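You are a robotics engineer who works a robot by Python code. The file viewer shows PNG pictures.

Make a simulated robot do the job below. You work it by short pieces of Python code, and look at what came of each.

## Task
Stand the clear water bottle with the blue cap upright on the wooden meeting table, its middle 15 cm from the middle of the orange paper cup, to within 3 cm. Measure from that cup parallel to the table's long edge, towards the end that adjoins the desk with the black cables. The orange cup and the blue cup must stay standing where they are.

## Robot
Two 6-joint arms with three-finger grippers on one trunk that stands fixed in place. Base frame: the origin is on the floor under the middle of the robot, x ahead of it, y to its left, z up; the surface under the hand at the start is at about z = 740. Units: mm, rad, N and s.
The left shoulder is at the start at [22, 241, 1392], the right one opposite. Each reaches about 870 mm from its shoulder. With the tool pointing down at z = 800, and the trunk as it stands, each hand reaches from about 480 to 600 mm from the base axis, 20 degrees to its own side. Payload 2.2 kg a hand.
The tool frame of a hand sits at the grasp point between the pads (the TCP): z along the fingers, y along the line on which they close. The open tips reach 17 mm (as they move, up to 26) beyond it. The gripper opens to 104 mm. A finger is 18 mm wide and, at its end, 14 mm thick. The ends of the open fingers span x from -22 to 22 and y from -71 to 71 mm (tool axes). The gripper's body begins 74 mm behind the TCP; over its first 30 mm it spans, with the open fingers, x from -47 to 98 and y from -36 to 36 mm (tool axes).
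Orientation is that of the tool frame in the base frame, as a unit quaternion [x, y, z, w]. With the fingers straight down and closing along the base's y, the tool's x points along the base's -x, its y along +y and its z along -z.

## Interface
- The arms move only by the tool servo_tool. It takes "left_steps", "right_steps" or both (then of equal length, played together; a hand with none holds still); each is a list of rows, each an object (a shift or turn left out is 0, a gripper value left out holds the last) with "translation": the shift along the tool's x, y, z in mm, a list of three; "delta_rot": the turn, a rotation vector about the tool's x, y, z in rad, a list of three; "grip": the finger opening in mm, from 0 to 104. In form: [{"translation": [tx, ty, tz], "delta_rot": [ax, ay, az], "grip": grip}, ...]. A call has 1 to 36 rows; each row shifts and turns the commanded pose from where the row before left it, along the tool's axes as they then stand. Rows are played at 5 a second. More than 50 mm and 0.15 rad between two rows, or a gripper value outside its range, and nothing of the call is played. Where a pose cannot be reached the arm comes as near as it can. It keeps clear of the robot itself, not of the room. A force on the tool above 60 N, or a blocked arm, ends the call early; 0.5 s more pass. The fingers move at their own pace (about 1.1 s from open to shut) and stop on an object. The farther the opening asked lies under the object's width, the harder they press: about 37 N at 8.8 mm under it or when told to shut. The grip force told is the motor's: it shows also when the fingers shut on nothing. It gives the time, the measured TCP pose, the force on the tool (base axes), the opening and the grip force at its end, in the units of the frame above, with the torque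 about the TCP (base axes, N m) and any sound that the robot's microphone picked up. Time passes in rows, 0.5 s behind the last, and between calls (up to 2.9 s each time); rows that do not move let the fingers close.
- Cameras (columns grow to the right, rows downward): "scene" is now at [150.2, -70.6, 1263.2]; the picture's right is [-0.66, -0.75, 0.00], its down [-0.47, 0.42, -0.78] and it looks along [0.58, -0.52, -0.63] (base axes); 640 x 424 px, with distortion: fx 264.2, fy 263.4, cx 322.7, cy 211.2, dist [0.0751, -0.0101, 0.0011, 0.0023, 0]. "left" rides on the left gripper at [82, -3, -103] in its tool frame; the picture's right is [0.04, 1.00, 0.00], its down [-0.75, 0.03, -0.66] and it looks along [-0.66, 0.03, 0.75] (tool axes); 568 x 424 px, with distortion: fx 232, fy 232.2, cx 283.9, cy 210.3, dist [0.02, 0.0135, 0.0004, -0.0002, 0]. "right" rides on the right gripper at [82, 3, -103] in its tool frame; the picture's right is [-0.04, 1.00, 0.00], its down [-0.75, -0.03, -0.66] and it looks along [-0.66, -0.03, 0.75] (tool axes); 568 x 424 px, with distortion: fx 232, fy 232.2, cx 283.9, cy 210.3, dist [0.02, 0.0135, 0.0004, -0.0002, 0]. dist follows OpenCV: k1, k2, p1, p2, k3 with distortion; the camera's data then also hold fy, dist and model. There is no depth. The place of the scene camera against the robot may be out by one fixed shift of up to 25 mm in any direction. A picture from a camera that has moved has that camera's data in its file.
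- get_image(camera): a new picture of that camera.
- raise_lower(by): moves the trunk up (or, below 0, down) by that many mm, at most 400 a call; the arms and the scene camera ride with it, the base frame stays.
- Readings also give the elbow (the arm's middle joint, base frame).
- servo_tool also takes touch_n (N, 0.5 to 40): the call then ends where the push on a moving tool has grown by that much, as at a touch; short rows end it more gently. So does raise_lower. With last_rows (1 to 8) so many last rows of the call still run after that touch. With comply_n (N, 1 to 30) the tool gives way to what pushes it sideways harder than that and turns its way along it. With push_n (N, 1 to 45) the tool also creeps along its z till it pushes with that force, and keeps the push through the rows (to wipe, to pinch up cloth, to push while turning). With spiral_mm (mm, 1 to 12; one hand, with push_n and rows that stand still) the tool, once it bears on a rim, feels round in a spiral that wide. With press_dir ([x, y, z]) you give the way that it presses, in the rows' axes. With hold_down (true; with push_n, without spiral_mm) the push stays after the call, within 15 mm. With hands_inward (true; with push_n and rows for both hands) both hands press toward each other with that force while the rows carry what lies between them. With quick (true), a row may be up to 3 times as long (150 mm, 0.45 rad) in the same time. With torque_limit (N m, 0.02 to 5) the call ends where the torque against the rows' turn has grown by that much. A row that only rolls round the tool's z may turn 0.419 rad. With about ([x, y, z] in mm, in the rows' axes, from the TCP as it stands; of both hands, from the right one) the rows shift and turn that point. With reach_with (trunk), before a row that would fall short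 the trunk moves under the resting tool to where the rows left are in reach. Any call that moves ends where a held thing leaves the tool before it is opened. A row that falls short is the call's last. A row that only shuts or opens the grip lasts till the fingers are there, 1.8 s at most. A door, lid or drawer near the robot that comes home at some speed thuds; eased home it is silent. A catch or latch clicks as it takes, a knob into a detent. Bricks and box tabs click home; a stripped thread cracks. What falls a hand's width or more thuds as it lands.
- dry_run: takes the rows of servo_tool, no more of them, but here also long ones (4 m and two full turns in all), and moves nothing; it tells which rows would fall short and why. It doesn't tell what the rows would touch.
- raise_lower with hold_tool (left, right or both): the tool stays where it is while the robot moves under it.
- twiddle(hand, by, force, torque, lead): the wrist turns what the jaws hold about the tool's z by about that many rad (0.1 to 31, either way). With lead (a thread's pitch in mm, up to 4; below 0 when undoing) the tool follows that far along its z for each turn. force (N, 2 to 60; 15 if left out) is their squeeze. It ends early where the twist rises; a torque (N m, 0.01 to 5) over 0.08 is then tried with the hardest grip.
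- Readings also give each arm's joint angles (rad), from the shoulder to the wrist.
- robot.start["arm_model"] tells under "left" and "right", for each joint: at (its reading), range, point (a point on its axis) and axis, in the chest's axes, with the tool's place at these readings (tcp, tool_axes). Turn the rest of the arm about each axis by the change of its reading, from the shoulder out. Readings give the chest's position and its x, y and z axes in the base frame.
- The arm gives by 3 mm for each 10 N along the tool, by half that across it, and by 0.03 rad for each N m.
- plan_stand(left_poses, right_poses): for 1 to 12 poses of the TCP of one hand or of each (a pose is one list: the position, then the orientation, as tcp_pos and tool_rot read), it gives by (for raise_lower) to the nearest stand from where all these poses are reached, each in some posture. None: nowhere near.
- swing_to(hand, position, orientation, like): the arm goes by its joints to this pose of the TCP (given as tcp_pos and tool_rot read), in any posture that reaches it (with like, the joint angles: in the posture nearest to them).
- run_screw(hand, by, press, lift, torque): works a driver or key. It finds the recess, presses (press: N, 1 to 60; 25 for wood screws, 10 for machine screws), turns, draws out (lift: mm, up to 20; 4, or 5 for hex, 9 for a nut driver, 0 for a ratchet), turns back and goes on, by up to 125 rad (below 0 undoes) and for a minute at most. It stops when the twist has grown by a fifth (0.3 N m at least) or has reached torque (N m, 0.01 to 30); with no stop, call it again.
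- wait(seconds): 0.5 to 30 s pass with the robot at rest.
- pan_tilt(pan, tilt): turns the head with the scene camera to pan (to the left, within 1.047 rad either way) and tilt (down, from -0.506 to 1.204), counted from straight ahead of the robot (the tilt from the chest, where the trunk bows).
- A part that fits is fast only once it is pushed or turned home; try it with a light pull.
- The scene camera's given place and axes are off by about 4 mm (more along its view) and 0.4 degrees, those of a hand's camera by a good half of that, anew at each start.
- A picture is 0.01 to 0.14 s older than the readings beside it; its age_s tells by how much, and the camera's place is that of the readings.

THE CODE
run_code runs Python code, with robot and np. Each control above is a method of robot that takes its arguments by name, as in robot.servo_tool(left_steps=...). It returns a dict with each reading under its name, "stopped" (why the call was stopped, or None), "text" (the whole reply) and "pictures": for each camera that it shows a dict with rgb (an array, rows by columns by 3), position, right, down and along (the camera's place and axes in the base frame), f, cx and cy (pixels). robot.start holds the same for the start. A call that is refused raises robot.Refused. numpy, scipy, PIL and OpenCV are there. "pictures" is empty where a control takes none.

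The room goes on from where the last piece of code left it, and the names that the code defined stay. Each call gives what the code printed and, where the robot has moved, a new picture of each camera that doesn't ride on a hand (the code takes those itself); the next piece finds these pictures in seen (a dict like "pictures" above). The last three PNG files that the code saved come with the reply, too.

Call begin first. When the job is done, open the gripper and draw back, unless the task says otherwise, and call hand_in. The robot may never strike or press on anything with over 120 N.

Request:
begin()

```text
The code runs in /workdir/runs/start0.
time: 0.0
left_tcp_pos: [499.4, 242.0, 984.1]
left_tool_rot: [0.0, 1.0, 0.0, 0.001]
left_wrist_force: [0.4, 0.6, -0.4]
left_torque: [-0.03, 0.0, 0.01]
left_grip_width: 103.8
left_grip_force: 0.0
left_joint angles: [0.456, 0.0, 0.0, 1.536, 0.0, -1.986, 0.0]
left_elbow: [197.9, 240.9, 1098.8]
right_tcp_pos: [257.8, -373.7, 965.3]
right_tool_rot: [-0.001, 1.0, 0.0, 0.0]
right_wrist_force: [-0.7, 0.0, -0.1]
right_torque: [0.03, -0.02, -0.02]
right_grip_width: 103.7
right_grip_force: 0.0
right_joint angles: [-0.377, 0.873, 0.0, 2.231, 0.792, -1.642, 0.49]
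right_elbow: [-30.9, -507.7, 1178.5]
trunk travel left (down, up): [-584.0, 158.0]
chest position: [1.5, 1.3, 1392.5]
chest axes: [[1.0, 0.0002, -0.0061], [-0.0002, 1.0, 0.0001], [0.0061, -0.0001, 1.0]]
head pan, tilt: [-0.726, 0.677]
at 0 s; pictures: scene
```

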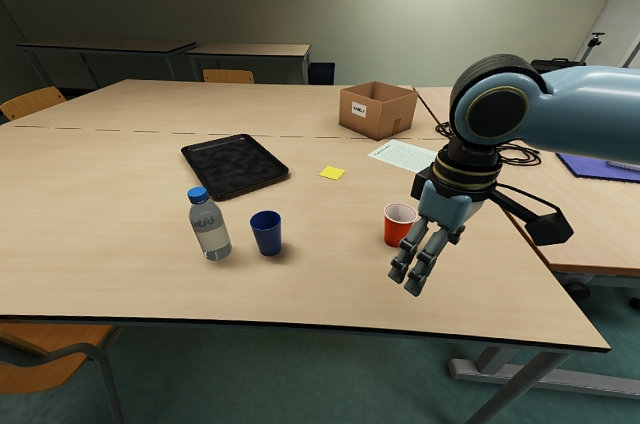

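```python
import numpy as np, cv2
from PIL import Image
s=robot.start
for k,v in s.items():
    if k not in('pictures','text'): print(k,v)
p=s['pictures']['scene']
print({k:v for k,v in p.items() if k!='rgb'})
def save(p,name,scale=2):
    im=Image.fromarray(p['rgb']); im=im.resize((im.width*scale,im.height*scale),Image.LANCZOS); im.save(name)
save(p,'scene.png')
L=robot.get_image(camera='left'); R=robot.get_image(camera='right')
print(L.keys())
print({k:v for k,v in L['pictures']['left'].items() if k!='rgb'})
save(L['pictures']['left'],'l.png'); save(R['pictures']['right'],'r.png')
```

```text
stopped None
time 0.0
left_tcp_pos [499.4, 242.0, 984.1]
left_tool_rot [0.0, 1.0, 0.0, 0.001]
left_wrist_force [0.4, 0.6, -0.4]
left_torque [-0.03, 0.0, 0.01]
left_grip_width 103.8
left_grip_force 0.0
left_joint angles [0.456, 0.0, 0.0, 1.536, 0.0, -1.986, 0.0]
left_elbow [197.9, 240.9, 1098.8]
right_tcp_pos [257.8, -373.7, 965.3]
right_tool_rot [-0.001, 1.0, 0.0, 0.0]
right_wrist_force [-0.7, 0.0, -0.1]
right_torque [0.03, -0.02, -0.02]
right_grip_width 103.7
right_grip_force 0.0
right_joint angles [-0.377, 0.873, 0.0, 2.231, 0.792, -1.642, 0.49]
right_elbow [-30.9, -507.7, 1178.5]
trunk travel left (down, up) [-584.0, 158.0]
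chest position [1.5, 1.3, 1392.5]
chest axes [[1.0, 0.0002, -0.0061], [-0.0002, 1.0, 0.0001], [0.0061, -0.0001, 1.0]]
head pan, tilt [-0.726, 0.677]
arm_model {'left': {'at': [0.45518, -0.00017, 0.0, 1.53659, -0.00017, -1.98601, 0.0], 'range': [[-1.15192, 2.96706], [-0.40143, 2.56563], [0.0, 0.0], [0.03491, 2.51327], [-2.86234, 2.86234], [-2.00713, 2.00713], [-3.00197, 3.00197]], 'point': [[19.6, 170.4, 0.2], [19.6, 241.3, 0.2], [64.9, 241.3, -92.2], [197.9, 241.2, -294.6], [302.9, 241.2, -280.9], [499.4, 241.2, -192.8], [499.8, 241.2, -247.8]], 'axis': [[0.0, -1.0, 0.0001], [0.8981, 0.0, 0.4399], [0.0, 0.0, 0.0], [-0.0001, -1.0, 0.0003], [-0.9125, 0.0, -0.409], [0.0, -1.0, 0.0], [-0.0062, 0.0, 1.0]], 'slides': [False, False, False, False, False, False, False], 'tcp': [500.7, 241.2, -405.0], 'tool_axes': [[-1.0, 0.0, -0.0062], [0.0, 1.0, 0.0], [0.0062, 0.0, -1.0]]}, 'right': {'at': [-0.37717, 0.87249, 0.0, 2.2314, 0.79273, -1.64218, 0.48991], 'range': [[-1.15192, 2.96706], [-0.40143, 2.56563], [0.0, 0.0], [0.03491, 2.51327], [-2.86234, 2.86234], [-2.00713, 2.00713], [-3.00197, 3.00197]], 'point': [[19.6, -170.1, 0.3], [19.6, -241.0, 0.3], [-4.7, -319.9, -61.3], [-33.3, -503.9, -216.1], [67.5, -474.7, -229.6], [256.9, -373.4, -213.2], [257.3, -373.5, -268.2]], 'axis': [[0.0, -1.0, 0.0001], [-0.9298, 0.0, 0.3681], [0.0, 0.0, 0.0], [0.2819, -0.6429, 0.7122], [0.8794, 0.4699, 0.0761], [0.4711, -0.8821, 0.0029], [0.0056, -0.0003, -1.0]], 'slides': [False, False, False, False, False, False, False], 'tcp': [258.1, -373.5, -425.4], 'tool_axes': [[-1.0, -0.0007, -0.0056], [-0.0007, 1.0, -0.0003], [0.0056, -0.0003, -1.0]]}}
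{'position': array([ 150.2,  -70.6, 1263.2]), 'right': array([-6.643e-01, -7.475e-01,  1.000e-04]), 'down': array([-0.4689,  0.4166, -0.7788]), 'along': array([ 0.5821, -0.5174, -0.6273]), 'f': 264.2, 'cx': 322.7, 'cy': 211.2, 'fy': 263.4, 'dist': array([ 0.0751, -0.0101,  0.0011,  0.0023,  0.    ]), 'model': 'radial', 'age_s': 0.035}
dict_keys(['stopped', 'text', 'taken', 'pictures'])
{'position': array([ 419.1,  236.5, 1086.2]), 'right': array([-3.940e-02,  9.992e-01,  1.000e-04]), 'down': array([0.754 , 0.0297, 0.6563]), 'along': array([ 0.6558,  0.0259, -0.7545]), 'f': 232.0, 'cx': 283.9, 'cy': 210.3, 'fy': 232.2, 'dist': array([ 0.02  ,  0.0135,  0.0004, -0.0002,  0.    ]), 'model': 'radial', 'age_s': 0.05}
at 0 s; pictures: scene.png, l.png, r.png
```

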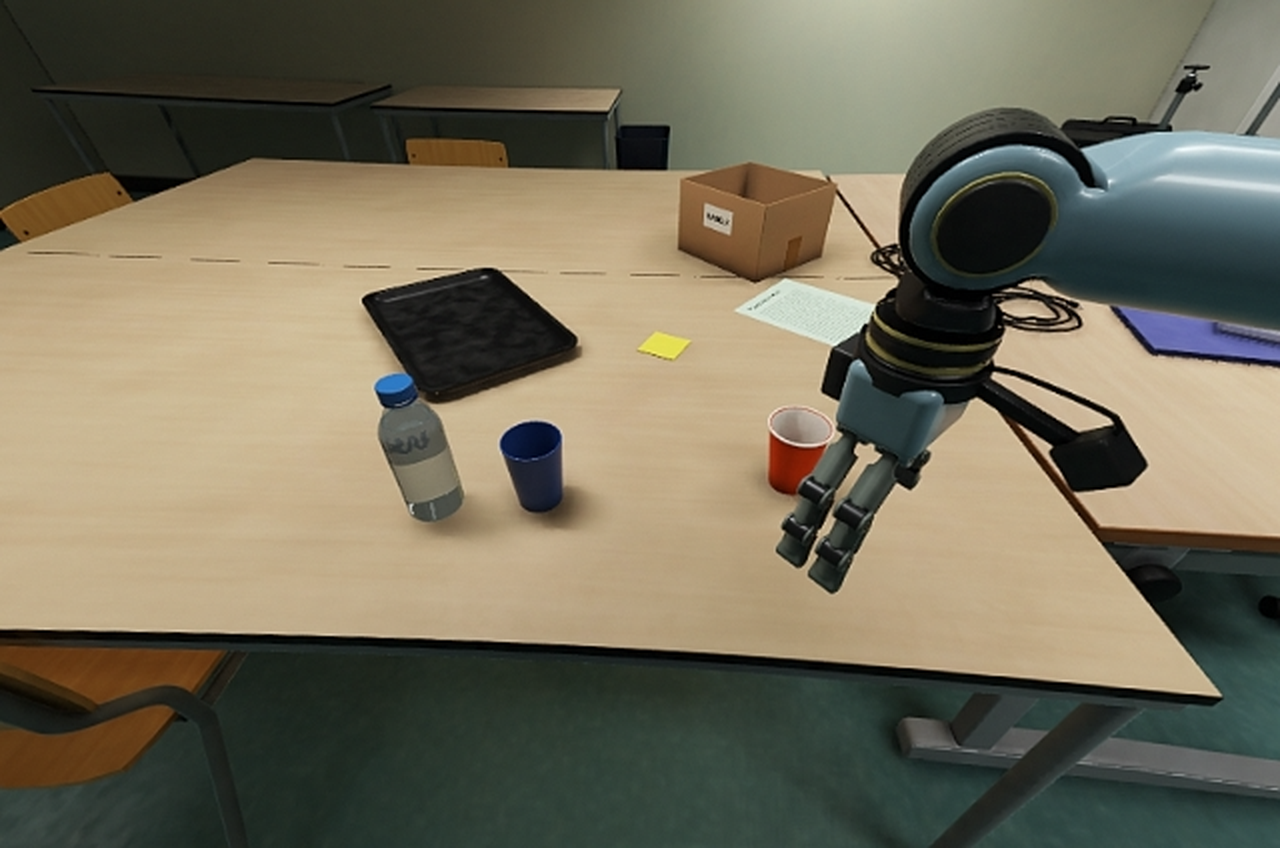

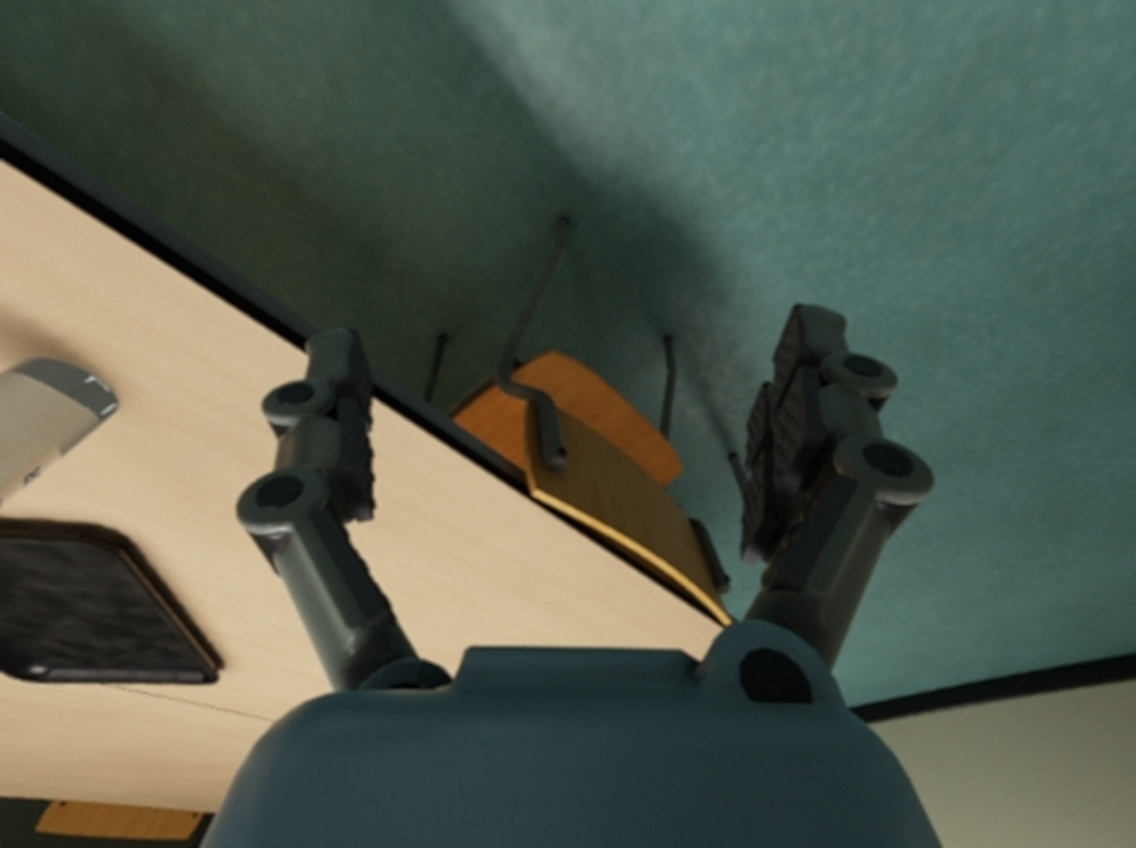

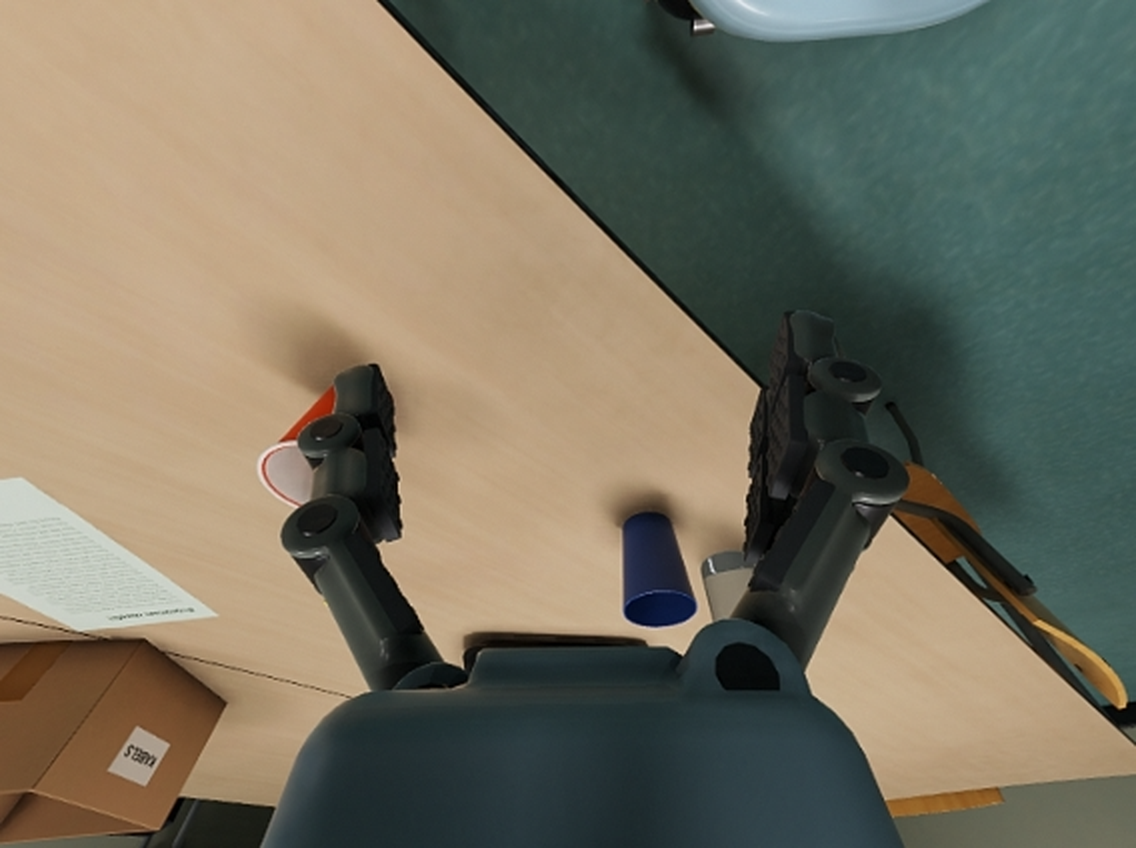

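```python
from scipy.spatial.transform import Rotation as Rot
np.set_printoptions(precision=3,suppress=True)
def K(p): return np.array([[p['f'],0,p['cx']],[0,p['fy'],p['cy']],[0,0,1.]])
def ray(p,u,v):
    x,y=cv2.undistortPoints(np.array([[[u,v]]],float),K(p),np.array(p['dist'],float))[0,0]
    d=x*np.array(p['right'])+y*np.array(p['down'])+np.array(p['along'])
    return np.array(p['position'],float),d/np.linalg.norm(d)
def onz(p,u,v,z=740):
    o,d=ray(p,u,v); return o+d*(z-o[2])/d[2]
def proj(p,P):
    P=np.atleast_2d(P)-p['position']
    c=np.stack([P@p['right'],P@p['down'],P@p['along']],1)
    return cv2.projectPoints(c,np.zeros(3),np.zeros(3),K(p),np.array(p['dist'],float))[0][:,0]
def tri(rays):
    A=np.zeros((3,3));b=np.zeros(3)
    for o,d in rays:
        M=np.eye(3)-np.outer(d,d);A+=M;b+=M@o
    P=np.linalg.solve(A,b)
    return P,[np.linalg.norm(np.cross(P-o,d)) for o,d in rays]
S0=p;L0=L['pictures']['left'];R0=R['pictures']['right']
def h(u,v): return (u+.5)/2-.5,(v+.5)/2-.5
for n,uv in dict(e1=(0,630),e2=(600,648),e3=(1221,697),e4=(1100,540),e5=(1005,418),bot=(436,502),blue=(541,498),orange=(793,480),seam1=(100,256),seam2=(850,277)).items():
    print(n,onz(S0,*h(*uv)))
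for uv in [(378,0),(560,190),(760,388),(1136,745)]: print('R',onz(R0,*h(*uv)))
for uv in [(0,155),(300,347),(720,625)]: print('L',onz(L0,*h(*uv)))
print('blue rim',tri([ray(S0,*h(531,440)),ray(R0,*h(660,607))]))
print('paper corner',tri([ray(S0,*h(736,311)),ray(R0,*h(217,616))]))
def crop(p,box,name,sc=6):
    im=Image.fromarray(p['rgb']).crop(box); im.resize((im.width*sc,im.height*sc),Image.BICUBIC).save(name)
crop(S0,(170,175,300,275),'c1.png',8)
```

```text
e1 [820.535 205.816 740.   ]
e2 [ 392.16  -222.631  740.   ]
e3 [ -11.124 -628.654  740.   ]
e4 [ 111.808 -757.701  740.   ]
e5 [ 277.104 -924.91   740.   ]
bot [ 695.193 -184.541  740.   ]
blue [ 608.971 -290.645  740.   ]
orange [ 406.593 -570.245  740.   ]
seam1 [1968.6     44.457  740.   ]
seam2 [  727.527 -1223.485   740.   ]
R [ 168.185 -467.638  740.   ]
R [ 260.449 -378.069  740.   ]
R [ 429.275 -209.688  740.   ]
R [1368.086  725.374  740.   ]
L [ 511.521 -118.852  740.   ]
L [644.545  14.117 740.   ]
L [1137.083  504.909  740.   ]
blue rim (array([ 615.322, -295.046,  840.715]), [np.float64(3.668349394031354), np.float64(3.668349394031202)])
paper corner (array([ 764.099, -860.718,  763.428]), [np.float64(0.25932306493040347), np.float64(0.25932306493071233)])
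at 0 s; pictures: c1.png
```

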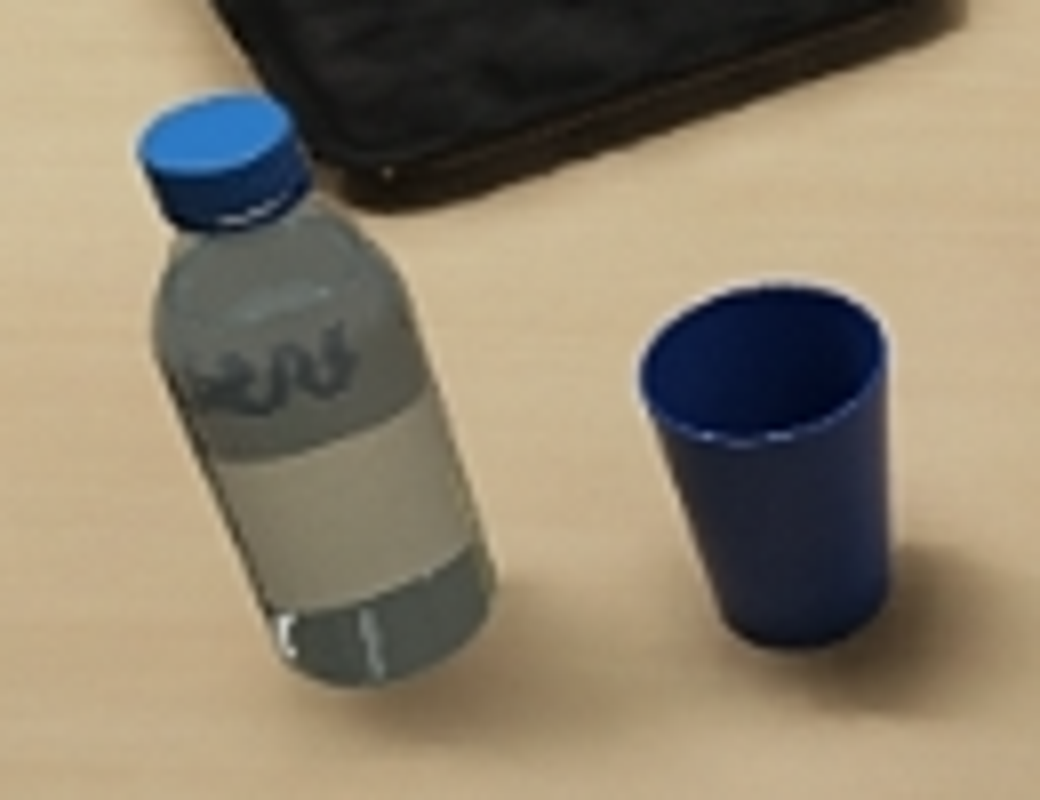

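```python
from scipy.optimize import least_squares
AM=s['arm_model']
def fk(q,side='right',chest=None,axes=None,pts=False):
    m=AM[side]; Rm=np.eye(3); t=np.zeros(3); P=[]
    for i in range(7):
        a=np.array(m['axis'][i]); p0=np.array(m['point'][i]); P.append(Rm@p0+t)
        if np.linalg.norm(a)<.5: continue
        Ri=Rot.from_rotvec(a/np.linalg.norm(a)*(q[i]-m['at'][i])).as_matrix()
        t=t+Rm@(p0-Ri@p0); Rm=Rm@Ri
    C=np.array(s['chest position'] if chest is None else chest); A=np.array(s['chest axes'] if axes is None else axes).T
    pos=C+A@(Rm@np.array(m['tcp'])+t); Rt=A@Rm@np.array(m['tool_axes']).T
    if pts: return pos,Rt,np.array([C+A@x for x in P])
    return pos,Rt
idx=[0,1,3,4,5,6]
def ik(pos,Rt,q0,side='right',chest=None):
    rg=np.array(AM[side]['range'])[idx]
    def f(x):
        q=np.zeros(7);q[idx]=x;p_,R_=fk(q,side,chest)
        return np.r_[(p_-pos)/200,Rot.from_matrix(R_@Rt.T).as_rotvec()]
    r=least_squares(f,np.clip(np.array(q0)[idx],rg[:,0]+1e-3,rg[:,1]-1e-3),bounds=(rg[:,0],rg[:,1]))
    q=np.zeros(7);q[idx]=r.x;return q,np.linalg.norm(r.fun)
def allik(pos,Rt,side='right',chest=None,n=25):
    rg=np.array(AM[side]['range']);out=[];rs=np.random.RandomState(0)
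    for i in range(n):
        q,e=ik(np.array(pos,float),Rt,rs.uniform(rg[:,0],rg[:,1]),side,chest)
        if e<2e-3 and not any(np.abs(q-o).max()<.05 for o in out): out.append(q)
    return out
def ori(yaw,pitch,up=True):
    y,p_=np.radians([yaw,pitch])
    z=np.array([np.cos(y)*np.cos(p_),np.sin(y)*np.cos(p_),-np.sin(p_)])
    x=np.array([np.cos(y)*np.sin(p_),np.sin(y)*np.sin(p_),np.cos(p_)])*(1 if up else -1)
    return np.stack([x,np.cross(z,x),z],1)
print(fk(AM['right']['at']))
for dz in (0,-120,-240):
  ch=np.array(s['chest position'])+[0,0,dz]
  for name,pos,yaws in(('pick',[695,-185,845],(-15,-35)),('place',[301,-676,845],(-45,-65))):
    for yaw in yaws:
        for pit in (20,):
            sol=allik(pos,ori(yaw,pit),chest=ch,n=14)
            print(dz,name,yaw,pit)
            for q in sol: print('    ',q,fk(q,chest=ch,pts=True)[2][3])
```

```text
(array([ 257.08 , -372.106,  965.488]), array([[-1.   , -0.001, -0.   ],
       [-0.001,  1.   , -0.   ],
       [ 0.   , -0.   , -1.   ]]))
0 pick -15 20
0 pick -35 20
0 place -45 20
     [-0.406  0.661  0.     1.218 -1.258 -0.548 -0.821] [ -59.268 -450.319 1132.047]
     [-0.405  0.66   0.     1.218  1.884  0.548  2.32 ] [ -59.245 -450.268 1131.999]
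0 place -65 20
     [-0.274  0.566  0.     1.233 -0.931 -0.848 -1.126] [ -29.665 -423.667 1105.743]
     [-0.274  0.566  0.     1.233  2.21   0.848  2.016] [ -29.61  -423.635 1105.713]
-120 pick -15 20
     [ 0.45  -0.199  0.     1.008 -1.126 -0.43  -2.111] [ 193.099 -171.85   981.831]
     [ 0.45  -0.199  0.     1.008  2.016  0.43   1.03 ] [ 193.126 -171.82   981.854]
-120 pick -35 20
     [ 0.642 -0.279  0.     0.657 -1.558 -0.804 -1.552] [ 241.631 -144.965 1025.345]
     [ 0.642 -0.279  0.     0.656  1.584  0.804  1.59 ] [ 241.715 -144.938 1025.43 ]
-120 place -45 20
     [-0.775  1.088  0.     1.698 -0.726 -0.869 -0.918] [ -69.219 -543.783 1138.085]
     [-0.775  1.088  0.     1.698  2.415  0.869  2.223] [ -69.238 -543.735 1137.988]
-120 place -65 20
     [-0.525  0.889  0.     1.711 -0.533 -1.149 -1.232] [ -61.979 -506.246 1070.701]
     [-0.525  0.889  0.     1.711  2.609  1.149  1.91 ] [ -61.937 -506.211 1070.636]
-240 pick -15 20
     [ 0.443 -0.25   0.     1.391  2.439  0.682  0.483] [ 189.412 -154.801  864.162]
     [ 0.442 -0.25   0.     1.391 -0.703 -0.682 -2.658] [ 189.372 -154.793  864.141]
-240 pick -35 20
     [ 0.567 -0.345  0.     1.151  1.887  0.898  1.037] [ 218.706 -123.598  895.282]
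     [ 0.566 -0.345  0.     1.151 -1.255 -0.898 -2.104] [ 218.654 -123.611  895.236]
-240 place -45 20
-240 place -65 20
at 0 s; pictures: none, as the robot has not moved
```

```python
from scipy.spatial.transform import Slerp
st=dict(s)
def cur(side='right'): return np.array(st[side+'_tcp_pos']),Rot.from_quat(st[side+'_tool_rot']).as_matrix()
def rows_to(wps,start=None,step=25,astep=0.1,side='right'):
    p0,R0_=start if start is not None else cur(side); rows=[];poses=[]
    for p1,R1 in wps:
        p1=np.array(p1,float)
        ang=np.linalg.norm(Rot.from_matrix(R0_.T@R1).as_rotvec())
        n=max(1,int(np.ceil(max(np.linalg.norm(p1-p0)/step,ang/astep))))
        sl=Slerp([0,1],Rot.from_matrix([R0_,R1])); pp,Rp=p0,R0_
        for i in range(1,n+1):
            pn=p0+(p1-p0)*i/n; Rn=sl(i/n).as_matrix()
            rows.append(dict(translation=(Rp.T@(pn-pp)).tolist(),delta_rot=Rot.from_matrix(Rp.T@Rn).as_rotvec().tolist()))
            poses.append((pn,Rn)); pp,Rp=pn,Rn
        p0,R0_=p1,R1
    return rows,poses
def show(r,side='right'):
    global st
    st.update({k:v for k,v in r.items() if k!='pictures'})
    print('stopped:',r['stopped'])
    for k in r:
        if k.startswith(side) or 'sound' in k or k in('chest position',): print('  ',k,r[k])
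def sim(poses,side='right',every=3):
    q=np.array(st[side+'_joint angles'])
    for i,(pp,RR) in enumerate(poses):
        q,e=ik(pp,RR,q,side,st['chest position'])
        if i%every==0 or i==len(poses)-1 or e>2e-3: print(i,pp.round(0),q.round(2),round(e,3),fk(q,side,st['chest position'],pts=True)[2][3].round(0))
rows,poses=rows_to([([300,-400,1020],cur()[1]),([380,-470,1020],ori(-50,80)),([400,-490,1020],ori(-50,35))],astep=0.13,step=30)
print(len(rows)); sim(poses)
print(robot.dry_run(right_steps=rows)['text'])
```

```text
28
0 [ 272. -382.  984.] [-0.33  0.94  0.    2.22  0.87 -1.64  0.51] 0.0 [ -16. -518. 1192.]
3 [ 304. -404. 1020.] [-0.19  1.01  0.    2.16  0.98 -1.71  0.37] 0.0 [  15. -530. 1207.]
6 [ 318. -416. 1020.] [-0.13  0.94  0.    2.12  0.92 -1.79 -0.07] 0.0 [  25. -518. 1189.]
9 [ 331. -427. 1020.] [-0.08  0.9   0.    2.08  0.85 -1.83 -0.5 ] 0.0 [  34. -509. 1178.]
12 [ 344. -439. 1020.] [-0.05  0.88  0.    2.04  0.8  -1.83 -0.92] 0.0 [  40. -505. 1173.]
15 [ 358. -451. 1020.] [-0.03  0.88  0.    2.    0.77 -1.8  -1.33] 0.0 [  44. -504. 1173.]
18 [ 371. -462. 1020.] [-0.01  0.89  0.    1.97  0.76 -1.75 -1.74] 0.0 [  47. -506. 1176.]
21 [ 383. -473. 1020.] [-0.05  0.89  0.    1.99  0.65 -1.67 -1.98] 0.0 [  40. -507. 1175.]
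24 [ 391. -481. 1020.] [-0.16  0.77  0.    2.1   0.2  -1.56 -1.96] 0.0 [  11. -480. 1145.]
27 [ 400. -490. 1020.] [-0.24  0.58  0.    2.09 -0.3  -1.35 -1.97] 0.0 [ -20. -429. 1107.]
every row is in reach
at 0 s; pictures: scene
```

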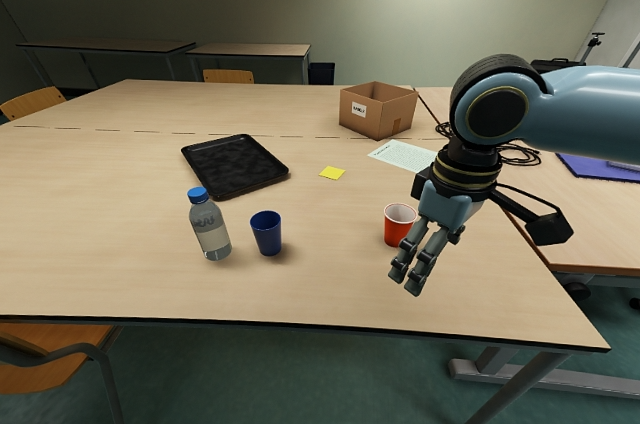

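```python
r=robot.servo_tool(right_steps=rows); show(r)
def snap(name=None,cam='right',scale=2):
    p=robot.get_image(camera=cam)['pictures'][cam]
    if name: save(p,name,scale)
    return p
R1=snap('r.png'); print(R1['position'],R1['along'])
```

```text
stopped: None
   right_tcp_pos [400.5, -489.5, 1019.5]
   right_tool_rot [0.804, -0.376, 0.418, 0.196]
   right_wrist_force [0.4, -0.1, -0.6]
   right_torque [0.01, -0.06, 0.0]
   right_grip_width 103.7
   right_grip_force 0.0
   right_joint angles [-0.244, 0.579, 0.0, 2.094, -0.302, -1.356, -1.976]
   right_elbow [-21.3, -432.2, 1104.5]
   right joints allow a turn about the tool's z of [4.887, -1.047]
   chest position [1.6, 1.5, 1392.5]
[ 371.7 -461.  1147.7] [ 0.174 -0.168 -0.97 ]
at 6 s; pictures: scene, r.png
```

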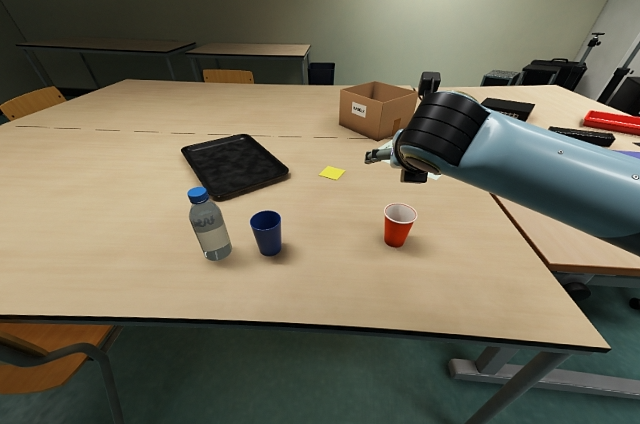

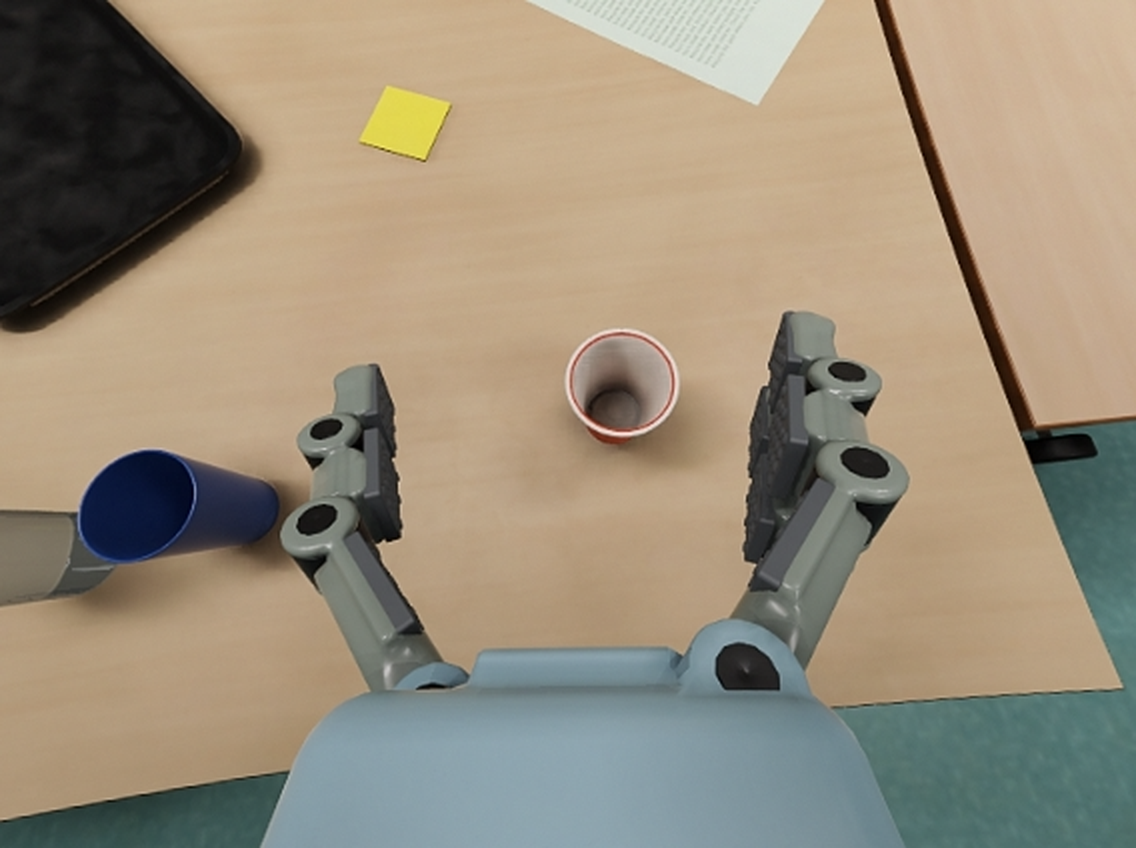

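```python
S1=seen['scene']
rows,poses=rows_to([([560,-300,1040],ori(-25,30))])
sim(poses); print(robot.dry_run(right_steps=rows)['text'])
r=robot.servo_tool(right_steps=rows); show(r)
R2=snap('r.png'); print(R2['position'],R2['along'])
```

```text
0 [ 416. -471. 1022.] [-0.2   0.49  0.    2.08 -0.34 -1.32 -2.07] 0.0 [ -10. -402. 1090.]
3 [ 464. -414. 1028.] [-0.08  0.26  0.    2.03 -0.43 -1.22 -2.32] 0.0 [  22. -329. 1060.]
6 [ 512. -357. 1034.] [ 0.02  0.08  0.    1.96 -0.48 -1.1  -2.52] 0.0 [  55. -267. 1051.]
9 [ 560. -300. 1040.] [ 0.11 -0.06  0.    1.85 -0.5  -0.99 -2.67] 0.0 [  88. -219. 1055.]
every row is in reach
stopped: None
   right_tcp_pos [559.0, -299.6, 1039.0]
   right_tool_rot [0.845, -0.186, 0.488, 0.11]
   right_wrist_force [-0.2, 0.0, -0.2]
   right_torque [0.04, 0.03, 0.03]
   right_grip_width 103.7
   right_grip_force 0.1
   right_joint angles [0.112, -0.068, 0.0, 1.85, -0.508, -0.991, -2.679]
   right_elbow [88.3, -218.8, 1053.5]
   right joints allow a turn about the tool's z of [5.585, -0.175]
   chest position [1.4, 1.1, 1392.5]
[ 513.2 -281.9 1163.2] [ 0.306 -0.119 -0.944]
at 9 s; pictures: scene, r.png
```

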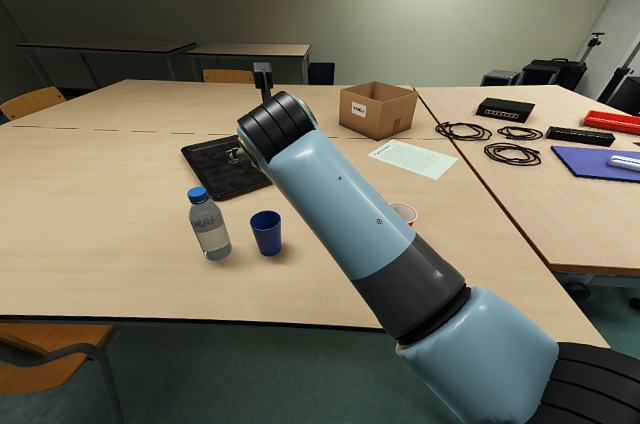

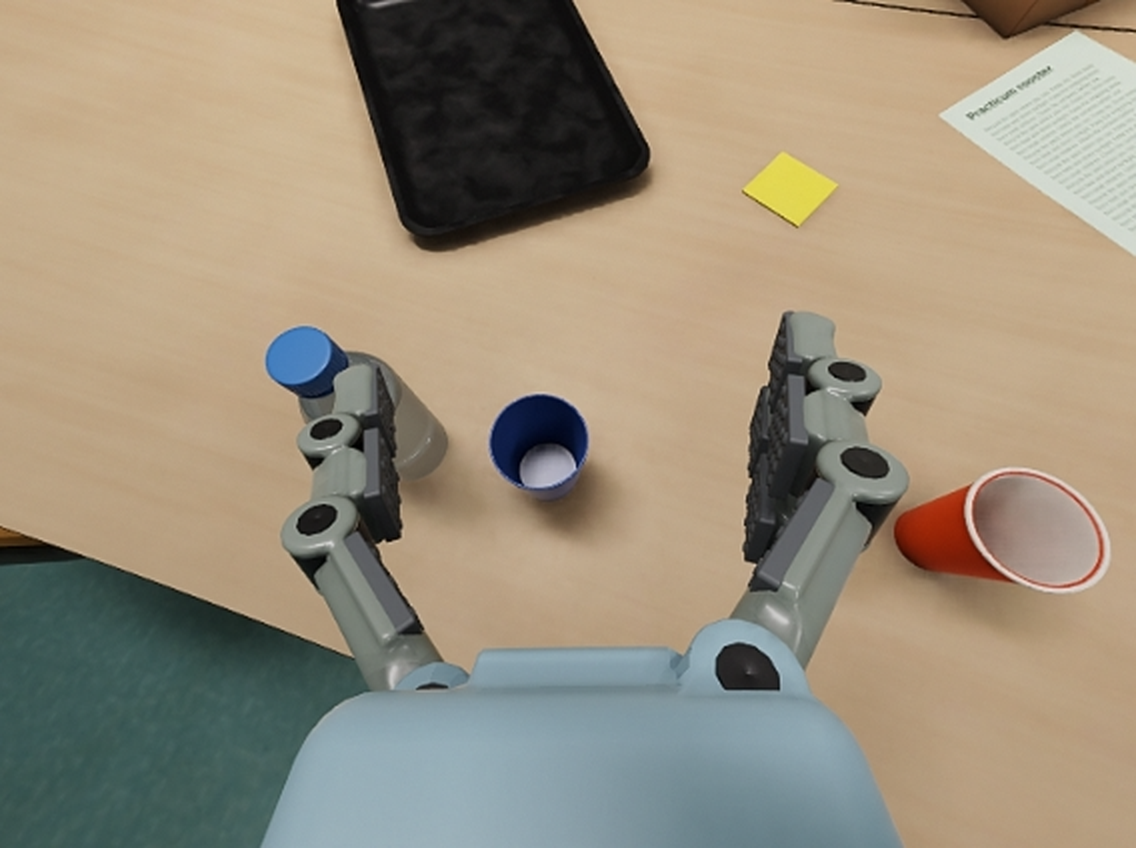

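```python
S2=seen['scene']
def T(*a): 
    P,e=tri([ray(p_,*h(u,v)) for p_,u,v in a]); return P.round(1),np.round(e,1)
print('note corners')
for a,b in [((386,86),(783,152)),((452,102),(838,185)),((425,160),(798,224)),((360,141),(743,191))]:
    print(T((R1,*a),(R2,*b)))
print('paper',T((R0,217,616),(R2,940,115)), T((S0,736,311),(R2,940,115)))
print('orange',T((R1,622,382),(R2,1037,530)),T((R1,622,382),(R2,1037,530),(S1,800,426)))
print('blue',T((R1,137,505),(R2,538,442),(R0,660,607)))
print('cap',T((S0,393,383),(R2,299,356)))
print('corner',T((S0,1221,697),(R1,1122,688)))
def fitcirc(obs,x0):
    def f(x):
        out=[]
        for p_,pts in obs:
            for u,v in pts:
                P=onz(p_,*h(u,v),x[2]); out.append(np.hypot(P[0]-x[0],P[1]-x[1])-x[3])
        return out
    r=least_squares(f,x0); return r.x,np.round(r.fun,1)
print(fitcirc([(R1,[(565,382),(679,382),(622,328),(622,437)]),(R2,[(965,510),(1110,548),(1015,468),(1060,592)])],[400,-570,830,40]))
print(fitcirc([(R1,[(78,520),(197,490),(153,449),(122,562)]),(R2,[(489,442),(588,442),(539,394),(538,490)])],[612,-290,840,40]))
for z in (740,):
    E=[onz(R1,*h(*uv),z) for uv in [(0,821),(285,771),(840,706),(1122,688)]]+[onz(R2,*h(*uv),z) for uv in [(0,527),(350,657)]]
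    E=np.array(E);print(E, E[:,0]-E[:,1])
    print([onz(R1,*h(*uv),z) for uv in [(1122,688),(1020,435),(875,0)]])
```

```text
note corners
(array([ 831.6, -701.1,  744.8]), array([0., 0.]))
(array([ 766.9, -733.2,  738.2]), array([0.3, 0.3]))
(array([ 740.9, -660.8,  740. ]), array([1.2, 1.2]))
(array([ 808. , -633.9,  741.8]), array([0.3, 0.3]))
paper (array([ 788.2, -879.2,  749. ]), array([2.2, 2.2])) (array([ 798.3, -902.3,  733.9]), array([3.1, 3.1]))
orange (array([ 415.1, -559.6,  839.3]), array([0.3, 0.3])) (array([ 413.7, -562.1,  836.7]), array([2.4, 0.8, 2.9]))
blue (array([ 611.9, -297. ,  845. ]), array([1.2, 1.2, 1.2]))
cap (array([ 699.6, -188.1,  924.6]), array([3., 3.]))
corner (array([  -9.8, -630.8,  732.3]), array([5., 5.]))
(array([ 416.354, -560.945,  837.378,   39.747]), array([-0.1,  0.2, -0.3,  1.1,  0.1,  0.4,  0. , -1.4]))
(array([ 614.468, -296.695,  840.075,   36.359]), array([ 0.2,  0.3, -0.1,  0.1, -0.3, -0.2,  0.2, -0.1]))
[[ 582.339  -48.262  740.   ]
 [ 443.884 -185.781  740.   ]
 [ 143.217 -484.739  740.   ]
 [   2.983 -623.988  740.   ]
 [ 788.428  155.67   740.   ]
 [ 547.532  -84.412  740.   ]] [630.601 629.665 627.956 626.971 632.759 631.944]
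[array([   2.983, -623.988,  740.   ]), array([ 135.474, -758.523,  740.   ]), array([  475.281, -1102.254,   740.   ])]
at 9 s; pictures: none, as the robot has not moved
```

```python
B=np.array([699.,-188,835]); G=ori(-30,20)
pre=B-130*G[:,2]
print(pre)
rows,poses=rows_to([(pre+[0,0,150],G)])
sim(poses,every=2); print(robot.dry_run(right_steps=rows)['text'])
ch=np.array(st['chest position'])-[0,0,150]
q=np.array(st['right_joint angles'])
for P in (pre,B,B+[0,0,50],B+[0,0,150]):
    q,e=ik(P,G,q,chest=ch); print(q,e,fk(q,chest=ch,pts=True)[2][3])
print(robot.plan_stand(right_poses=[list(P)+list(Rot.from_matrix(G).as_quat()) for P in (pre,B)])['text'])
print('chair foot',onz(L0,*h(565,220),0),'back',onz(L0,*h(535,495),800),onz(L0,*h(535,495),850))
```

```text
[ 593.206 -126.92   879.463]
0 [ 563. -278. 1038.] [ 0.11 -0.15  0.    1.82 -0.6  -0.94 -2.66] 0.0 [  88. -190. 1058.]
2 [ 572. -235. 1035.] [ 0.12 -0.29  0.    1.74 -0.81 -0.84 -2.59] 0.0 [  90. -142. 1070.]
4 [ 580. -192. 1033.] [ 0.14 -0.4   0.    1.64 -1.04 -0.76 -2.46] 0.011 [  93. -106. 1084.]
5 [ 585. -170. 1032.] [ 0.15 -0.4   0.    1.58 -1.07 -0.71 -2.4 ] 0.084 [  98. -106. 1085.]
6 [ 589. -149. 1031.] [ 0.17 -0.4   0.    1.52 -1.12 -0.66 -2.33] 0.155 [ 103. -106. 1086.]
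7 [ 593. -127. 1029.] [ 0.19 -0.4   0.    1.46 -1.2  -0.6  -2.24] 0.225 [ 109. -106. 1088.]
right hand would fall short: row 2, 3, 4, 5, 6, 7, 8 (row 2: the arm would meet the robot's body; short by 21.0 mm and 0.017 rad; no clear posture reaches the last pose from here; with reach_with the robot looks for a place from which the rows are in reach)
[ 0.192 -0.401  0.     1.455 -1.2   -0.603 -2.237] 0.2246918057683109 [ 109.442 -105.73   937.806]
[ 0.563 -0.268  0.     0.864 -1.413 -0.71  -1.784] 9.44871652131886e-10 [ 221.927 -148.923  977.853]
[ 0.534 -0.294  0.     1.065 -1.254 -0.759 -2.033] 3.582481678041421e-15 [ 212.815 -140.432  974.176]
[ 0.566 -0.342  0.     1.32  -1.065 -0.9   -2.372] 1.5986091326364834e-13 [ 218.593 -124.615  984.905]
by: None
chair foot [765.341 242.827   0.   ] back [761.799 218.44  800.   ] [701.928 221.595 850.   ]
at 9 s; pictures: scene
```

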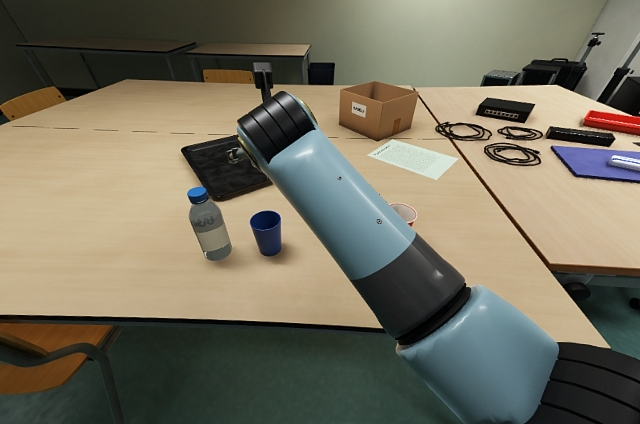

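```python
B=np.array([699.,-188,840])
def pose(P,Rm): return [float(x) for x in list(P)+list(Rot.from_matrix(Rm).as_quat())]
for yaw in (-20,-12,-5):
  for pit in (20,30):
    G=ori(yaw,pit); d=G[:,2]*[1,1,0]; d/=np.linalg.norm(d)
    out=[]
    for Ps in ([B],[B,B+[0,0,130]],[B,B-60*d,B-60*d+[0,0,130]],[B,B-100*G[:,2]]):
        out.append(robot.plan_stand(right_poses=[pose(P,G) for P in Ps])['text'])
    print(yaw,pit,out)
    rows,poses=rows_to([(B-60*d+[0,0,200],G)]); print('   ',robot.dry_run(right_steps=rows)['text'][:200])
```

```text
-20 20 ['by: None', 'by: None', 'by: None', 'by: None']
    right hand would fall short: row 2, 3, 4, 5, 6, 7 (row 2: the arm would meet the robot's body; short by 8.0 mm and 0.017 rad; no clear posture reaches the last pose from here; it does with the tool tu
-20 30 ['by: -100.0', 'by: None', 'by: None', 'by: None']
    right hand would fall short: row 2, 3, 4, 5, 6, 7 (row 2: the arm would meet the robot's body; short by 7.0 mm and 0.0 rad; no clear posture reaches the last pose from here; it does with the tool turn
-12 20 ['by: -100.0', 'by: None', 'by: None', 'by: None']
    right hand would fall short: row 2, 3, 4, 5, 6 (row 2: the arm would meet the robot's body; short by 3.0 mm and 0.0 rad; no clear posture reaches the last pose from here; it does with the tool turned 
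-12 30 ['by: -100.0', 'by: None', 'by: None', 'by: None']
    right hand would fall short: row 3, 4, 5, 6 (row 3: the arm would meet the robot's body; short by 24.0 mm and 0.035 rad; no clear posture reaches the last pose from here; it does with the tool turned 
-5 20 ['by: -200.0', 'by: -200.0', 'by: None', 'by: None']
    right hand would fall short: row 4, 5, 6 (row 4: the arm would meet the robot's body; short by 20.0 mm and 0.052 rad; the last pose is in reach with the trunk moved by 150.0 mm; with reach_with the ro
-5 30 ['by: -300.0', 'by: -300.0', 'by: None', 'by: None']
    right hand would fall short: row 4, 5, 6 (row 4: the arm would meet the robot's body; short by 18.0 mm and 0.035 rad; the last pose is in reach with the trunk moved by 150.0 mm; with reach_with the ro
at 9 s; pictures: scene
```

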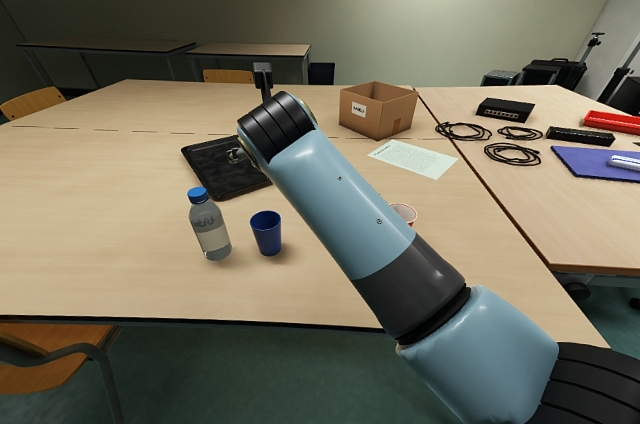

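```python
B=np.array([699.,-188,845])
for yaw in (0,5,10):
  for pit in (22,30):
    G=ori(yaw,pit); d=G[:,2]*[1,1,0]; d/=np.linalg.norm(d)
    out=[]
    for Ps in ([B],[B,B+[0,0,130]],[B,B-60*d,B-60*d+[0,0,130]],[B,B-100*G[:,2]]):
        out.append(robot.plan_stand(right_poses=[pose(P,G) for P in Ps])['text'])
    print(yaw,pit,out)
    rows,poses=rows_to([(B-90*G[:,2]+[0,0,130],G)]); print('   ',robot.dry_run(right_steps=rows)['text'][:160])
    q=np.array(st['right_joint angles'])
    for P in (B-90*G[:,2],B):
        q,e=ik(P,G,q,chest=np.array(st['chest position'])-[0,0,130]); print('      ',q,round(e,3))
```

```text
0 22 ['by: -100.0', 'by: None', 'by: None', 'by: None']
    right hand would fall short: row 6 (row 6: joint 6 at its end (1 is at the shoulder); short by 21.0 mm and 0.087 rad; the last pose is in reach with the trunk m
       [ 0.158 -0.176  0.     1.574 -0.299 -0.527 -3.002] 0.074
       [ 0.422 -0.104  0.     1.127 -0.225 -0.36  -3.002] 0.004
0 30 ['by: -100.0', 'by: None', 'by: None', 'by: None']
    right hand would fall short: row 5, 6 (row 5: joint 6 at its end (1 is at the shoulder); short by 11.0 mm and 0.052 rad; the last pose is in reach with the trun
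       [ 0.229 -0.188  0.     1.599 -0.292 -0.763 -3.002] 0.105
       [ 0.461 -0.115  0.     1.145 -0.226 -0.556 -3.002] 0.027
5 22 ['by: -200.0', 'by: -100.0', 'by: -200.0', 'by: -200.0']
    right hand would fall short: row 5, 6 (row 5: joint 6 at its end (1 is at the shoulder); short by 21.0 mm and 0.105 rad; another posture of the arm reaches the 
       [ 0.158 -0.151  0.     1.56  -0.266 -0.496 -3.002] 0.158
       [ 0.426 -0.106  0.     1.103 -0.236 -0.326 -3.002] 0.088
5 30 ['by: -100.0', 'by: None', 'by: None', 'by: -100.0']
    right hand would fall short: row 5, 6 (row 5: joint 6 at its end (1 is at the shoulder); short by 21.0 mm and 0.122 rad; another posture of the arm reaches the 
       [ 0.229 -0.16   0.     1.593 -0.245 -0.746 -3.002] 0.188
       [ 0.465 -0.118  0.     1.125 -0.235 -0.527 -3.002] 0.111
10 22 ['by: -300.0', 'by: -300.0', 'by: -200.0', 'by: -300.0']
    right hand would fall short: row 5, 6, 7 (row 5: joint 6 at its end (1 is at the shoulder); short by 16.0 mm and 0.087 rad; another posture of the arm reaches t
       [ 0.16  -0.128  0.     1.545 -0.239 -0.466 -3.002] 0.242
       [ 0.432 -0.108  0.     1.075 -0.251 -0.286 -3.002] 0.17
10 30 ['by: -300.0', 'by: -300.0', 'by: -200.0', 'by: -300.0']
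    right hand would fall short: row 5, 6, 7 (row 5: joint 6 at its end (1 is at the shoulder); short by 18.0 mm and 0.105 rad; another posture of the arm reaches t
       [ 0.231 -0.132  0.     1.587 -0.199 -0.734 -3.002] 0.271
       [ 0.469 -0.121  0.     1.102 -0.249 -0.495 -3.002] 0.194
at 9 s; pictures: scene
```

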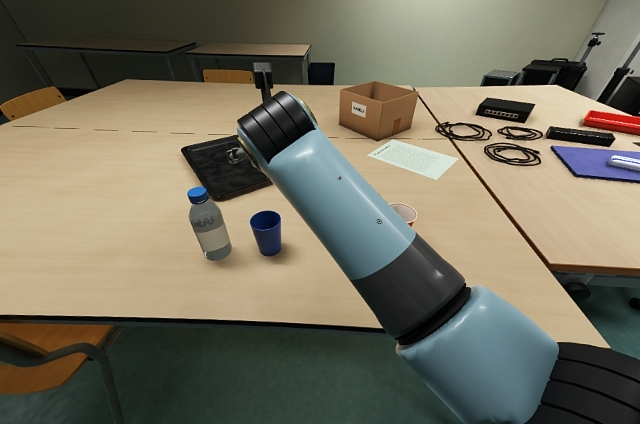

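```python
for yaw in (-5,-9):
  for pit in (18,25):
    G=ori(yaw,pit)
    for P in ([699,-188,1010],[699,-188,980],[699,-188,950],[689,-178,980]):
        rows,poses=rows_to([([680,-270,1030],ori(-15,pit)),(P,G)])
        q,e=ik(np.array(P,float),G,st['right_joint angles'])
        print(yaw,pit,P,q.round(2),robot.dry_run(right_steps=rows)['text'][:130])
```

```text
-5 18 [699, -188, 1010] [ 0.4  -0.14  0.    1.22 -0.49 -0.38 -2.77] every row is in reach
-5 18 [699, -188, 980] [ 0.41 -0.14  0.    1.11 -0.62 -0.3  -2.62] every row is in reach
-5 18 [699, -188, 950] [ 0.44 -0.13  0.    0.97 -0.89 -0.22 -2.33] every row is in reach
-5 18 [689, -178, 980] [ 0.38 -0.16  0.    1.15 -0.64 -0.31 -2.62] every row is in reach
-5 25 [699, -188, 1010] [ 0.43 -0.15  0.    1.25 -0.36 -0.56 -2.89] every row is in reach
-5 25 [699, -188, 980] [ 0.44 -0.14  0.    1.15 -0.42 -0.47 -2.82] every row is in reach
-5 25 [699, -188, 950] [ 0.45 -0.13  0.    1.03 -0.51 -0.37 -2.71] every row is in reach
-5 25 [689, -178, 980] [ 0.4  -0.16  0.    1.19 -0.44 -0.48 -2.82] every row is in reach
-9 18 [699, -188, 1010] [ 0.41 -0.17  0.    1.2  -0.7  -0.41 -2.57] every row is in reach
-9 18 [699, -188, 980] [ 0.42 -0.16  0.    1.08 -0.87 -0.34 -2.38] every row is in reach
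-9 18 [699, -188, 950] [ 0.45 -0.15  0.    0.95 -1.14 -0.28 -2.08] every row is in reach
-9 18 [689, -178, 980] [ 0.39 -0.19  0.    1.13 -0.88 -0.35 -2.39] right hand would fall short: row 10 (row 10: the arm would meet the robot's body; short by 19.0 mm and 0.017 rad; the last pose is
-9 25 [699, -188, 1010] [ 0.44 -0.17  0.    1.23 -0.52 -0.57 -2.74] every row is in reach
-9 25 [699, -188, 980] [ 0.45 -0.16  0.    1.13 -0.59 -0.49 -2.64] every row is in reach
-9 25 [699, -188, 950] [ 0.46 -0.15  0.    1.01 -0.71 -0.41 -2.5 ] every row is in reach
-9 25 [689, -178, 980] [ 0.41 -0.19  0.    1.17 -0.61 -0.5  -2.65] right hand would fall short: row 10 (row 10: the arm would meet the robot's body; short by 12.0 mm and 0.017 rad; the last pose is
at 9 s; pictures: scene
```

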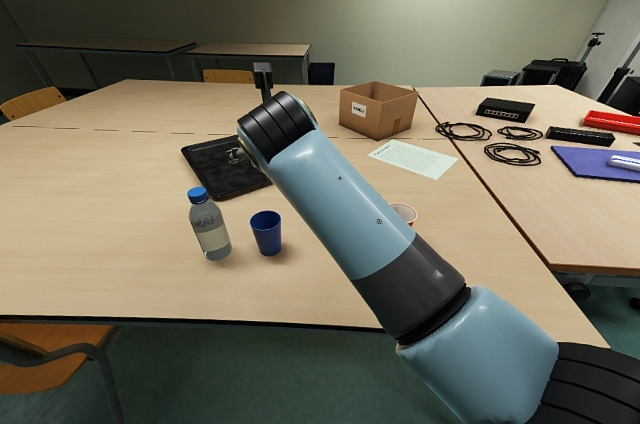

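```python
def go(wps,step=20,astep=0.07,check=True,**kw):
    rows,poses=rows_to(wps,step=step,astep=astep)
    if check:
        t=robot.dry_run(right_steps=rows)['text']
        if 'every row is in reach' not in t: print('NOT MOVED:',t); return None
    r=robot.servo_tool(right_steps=rows,**kw); show(r); return r
G=ori(-5,22)
go([([670,-265,1030],ori(-15,22))]); R3=snap('r3.png')
go([([699,-188,1010],G)]); R4=snap('r4.png')
```

```text
stopped: None
   right_tcp_pos [671.1, -265.0, 1030.6]
   right_tool_rot [0.821, -0.111, 0.556, 0.072]
   right_wrist_force [-0.8, -0.3, 0.0]
   right_torque [0.02, 0.05, -0.02]
   right_grip_width 103.7
   right_grip_force 0.0
   right_joint angles [0.342, -0.065, 0.0, 1.429, -0.501, -0.635, -2.67]
   right_elbow [163.2, -220.8, 1077.5]
   right joints allow a turn about the tool's z of [5.585, -0.349]
   chest position [1.8, 1.5, 1392.5]
stopped: None
   right_tcp_pos [697.8, -186.7, 1009.3]
   right_tool_rot [0.829, -0.035, 0.557, 0.023]
   right_wrist_force [0.8, 0.5, -0.9]
   right_torque [0.03, 0.01, 0.01]
   right_grip_width 103.7
   right_grip_force 0.0
   right_joint angles [0.415, -0.148, 0.0, 1.248, -0.393, -0.494, -2.864]
   right_elbow [183.9, -187.1, 1087.9]
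   right joints allow a turn about the tool's z of [5.76, -0.175]
   chest position [1.6, 1.4, 1392.5]
at 12 s; pictures: scene, r3.png, r4.png
```

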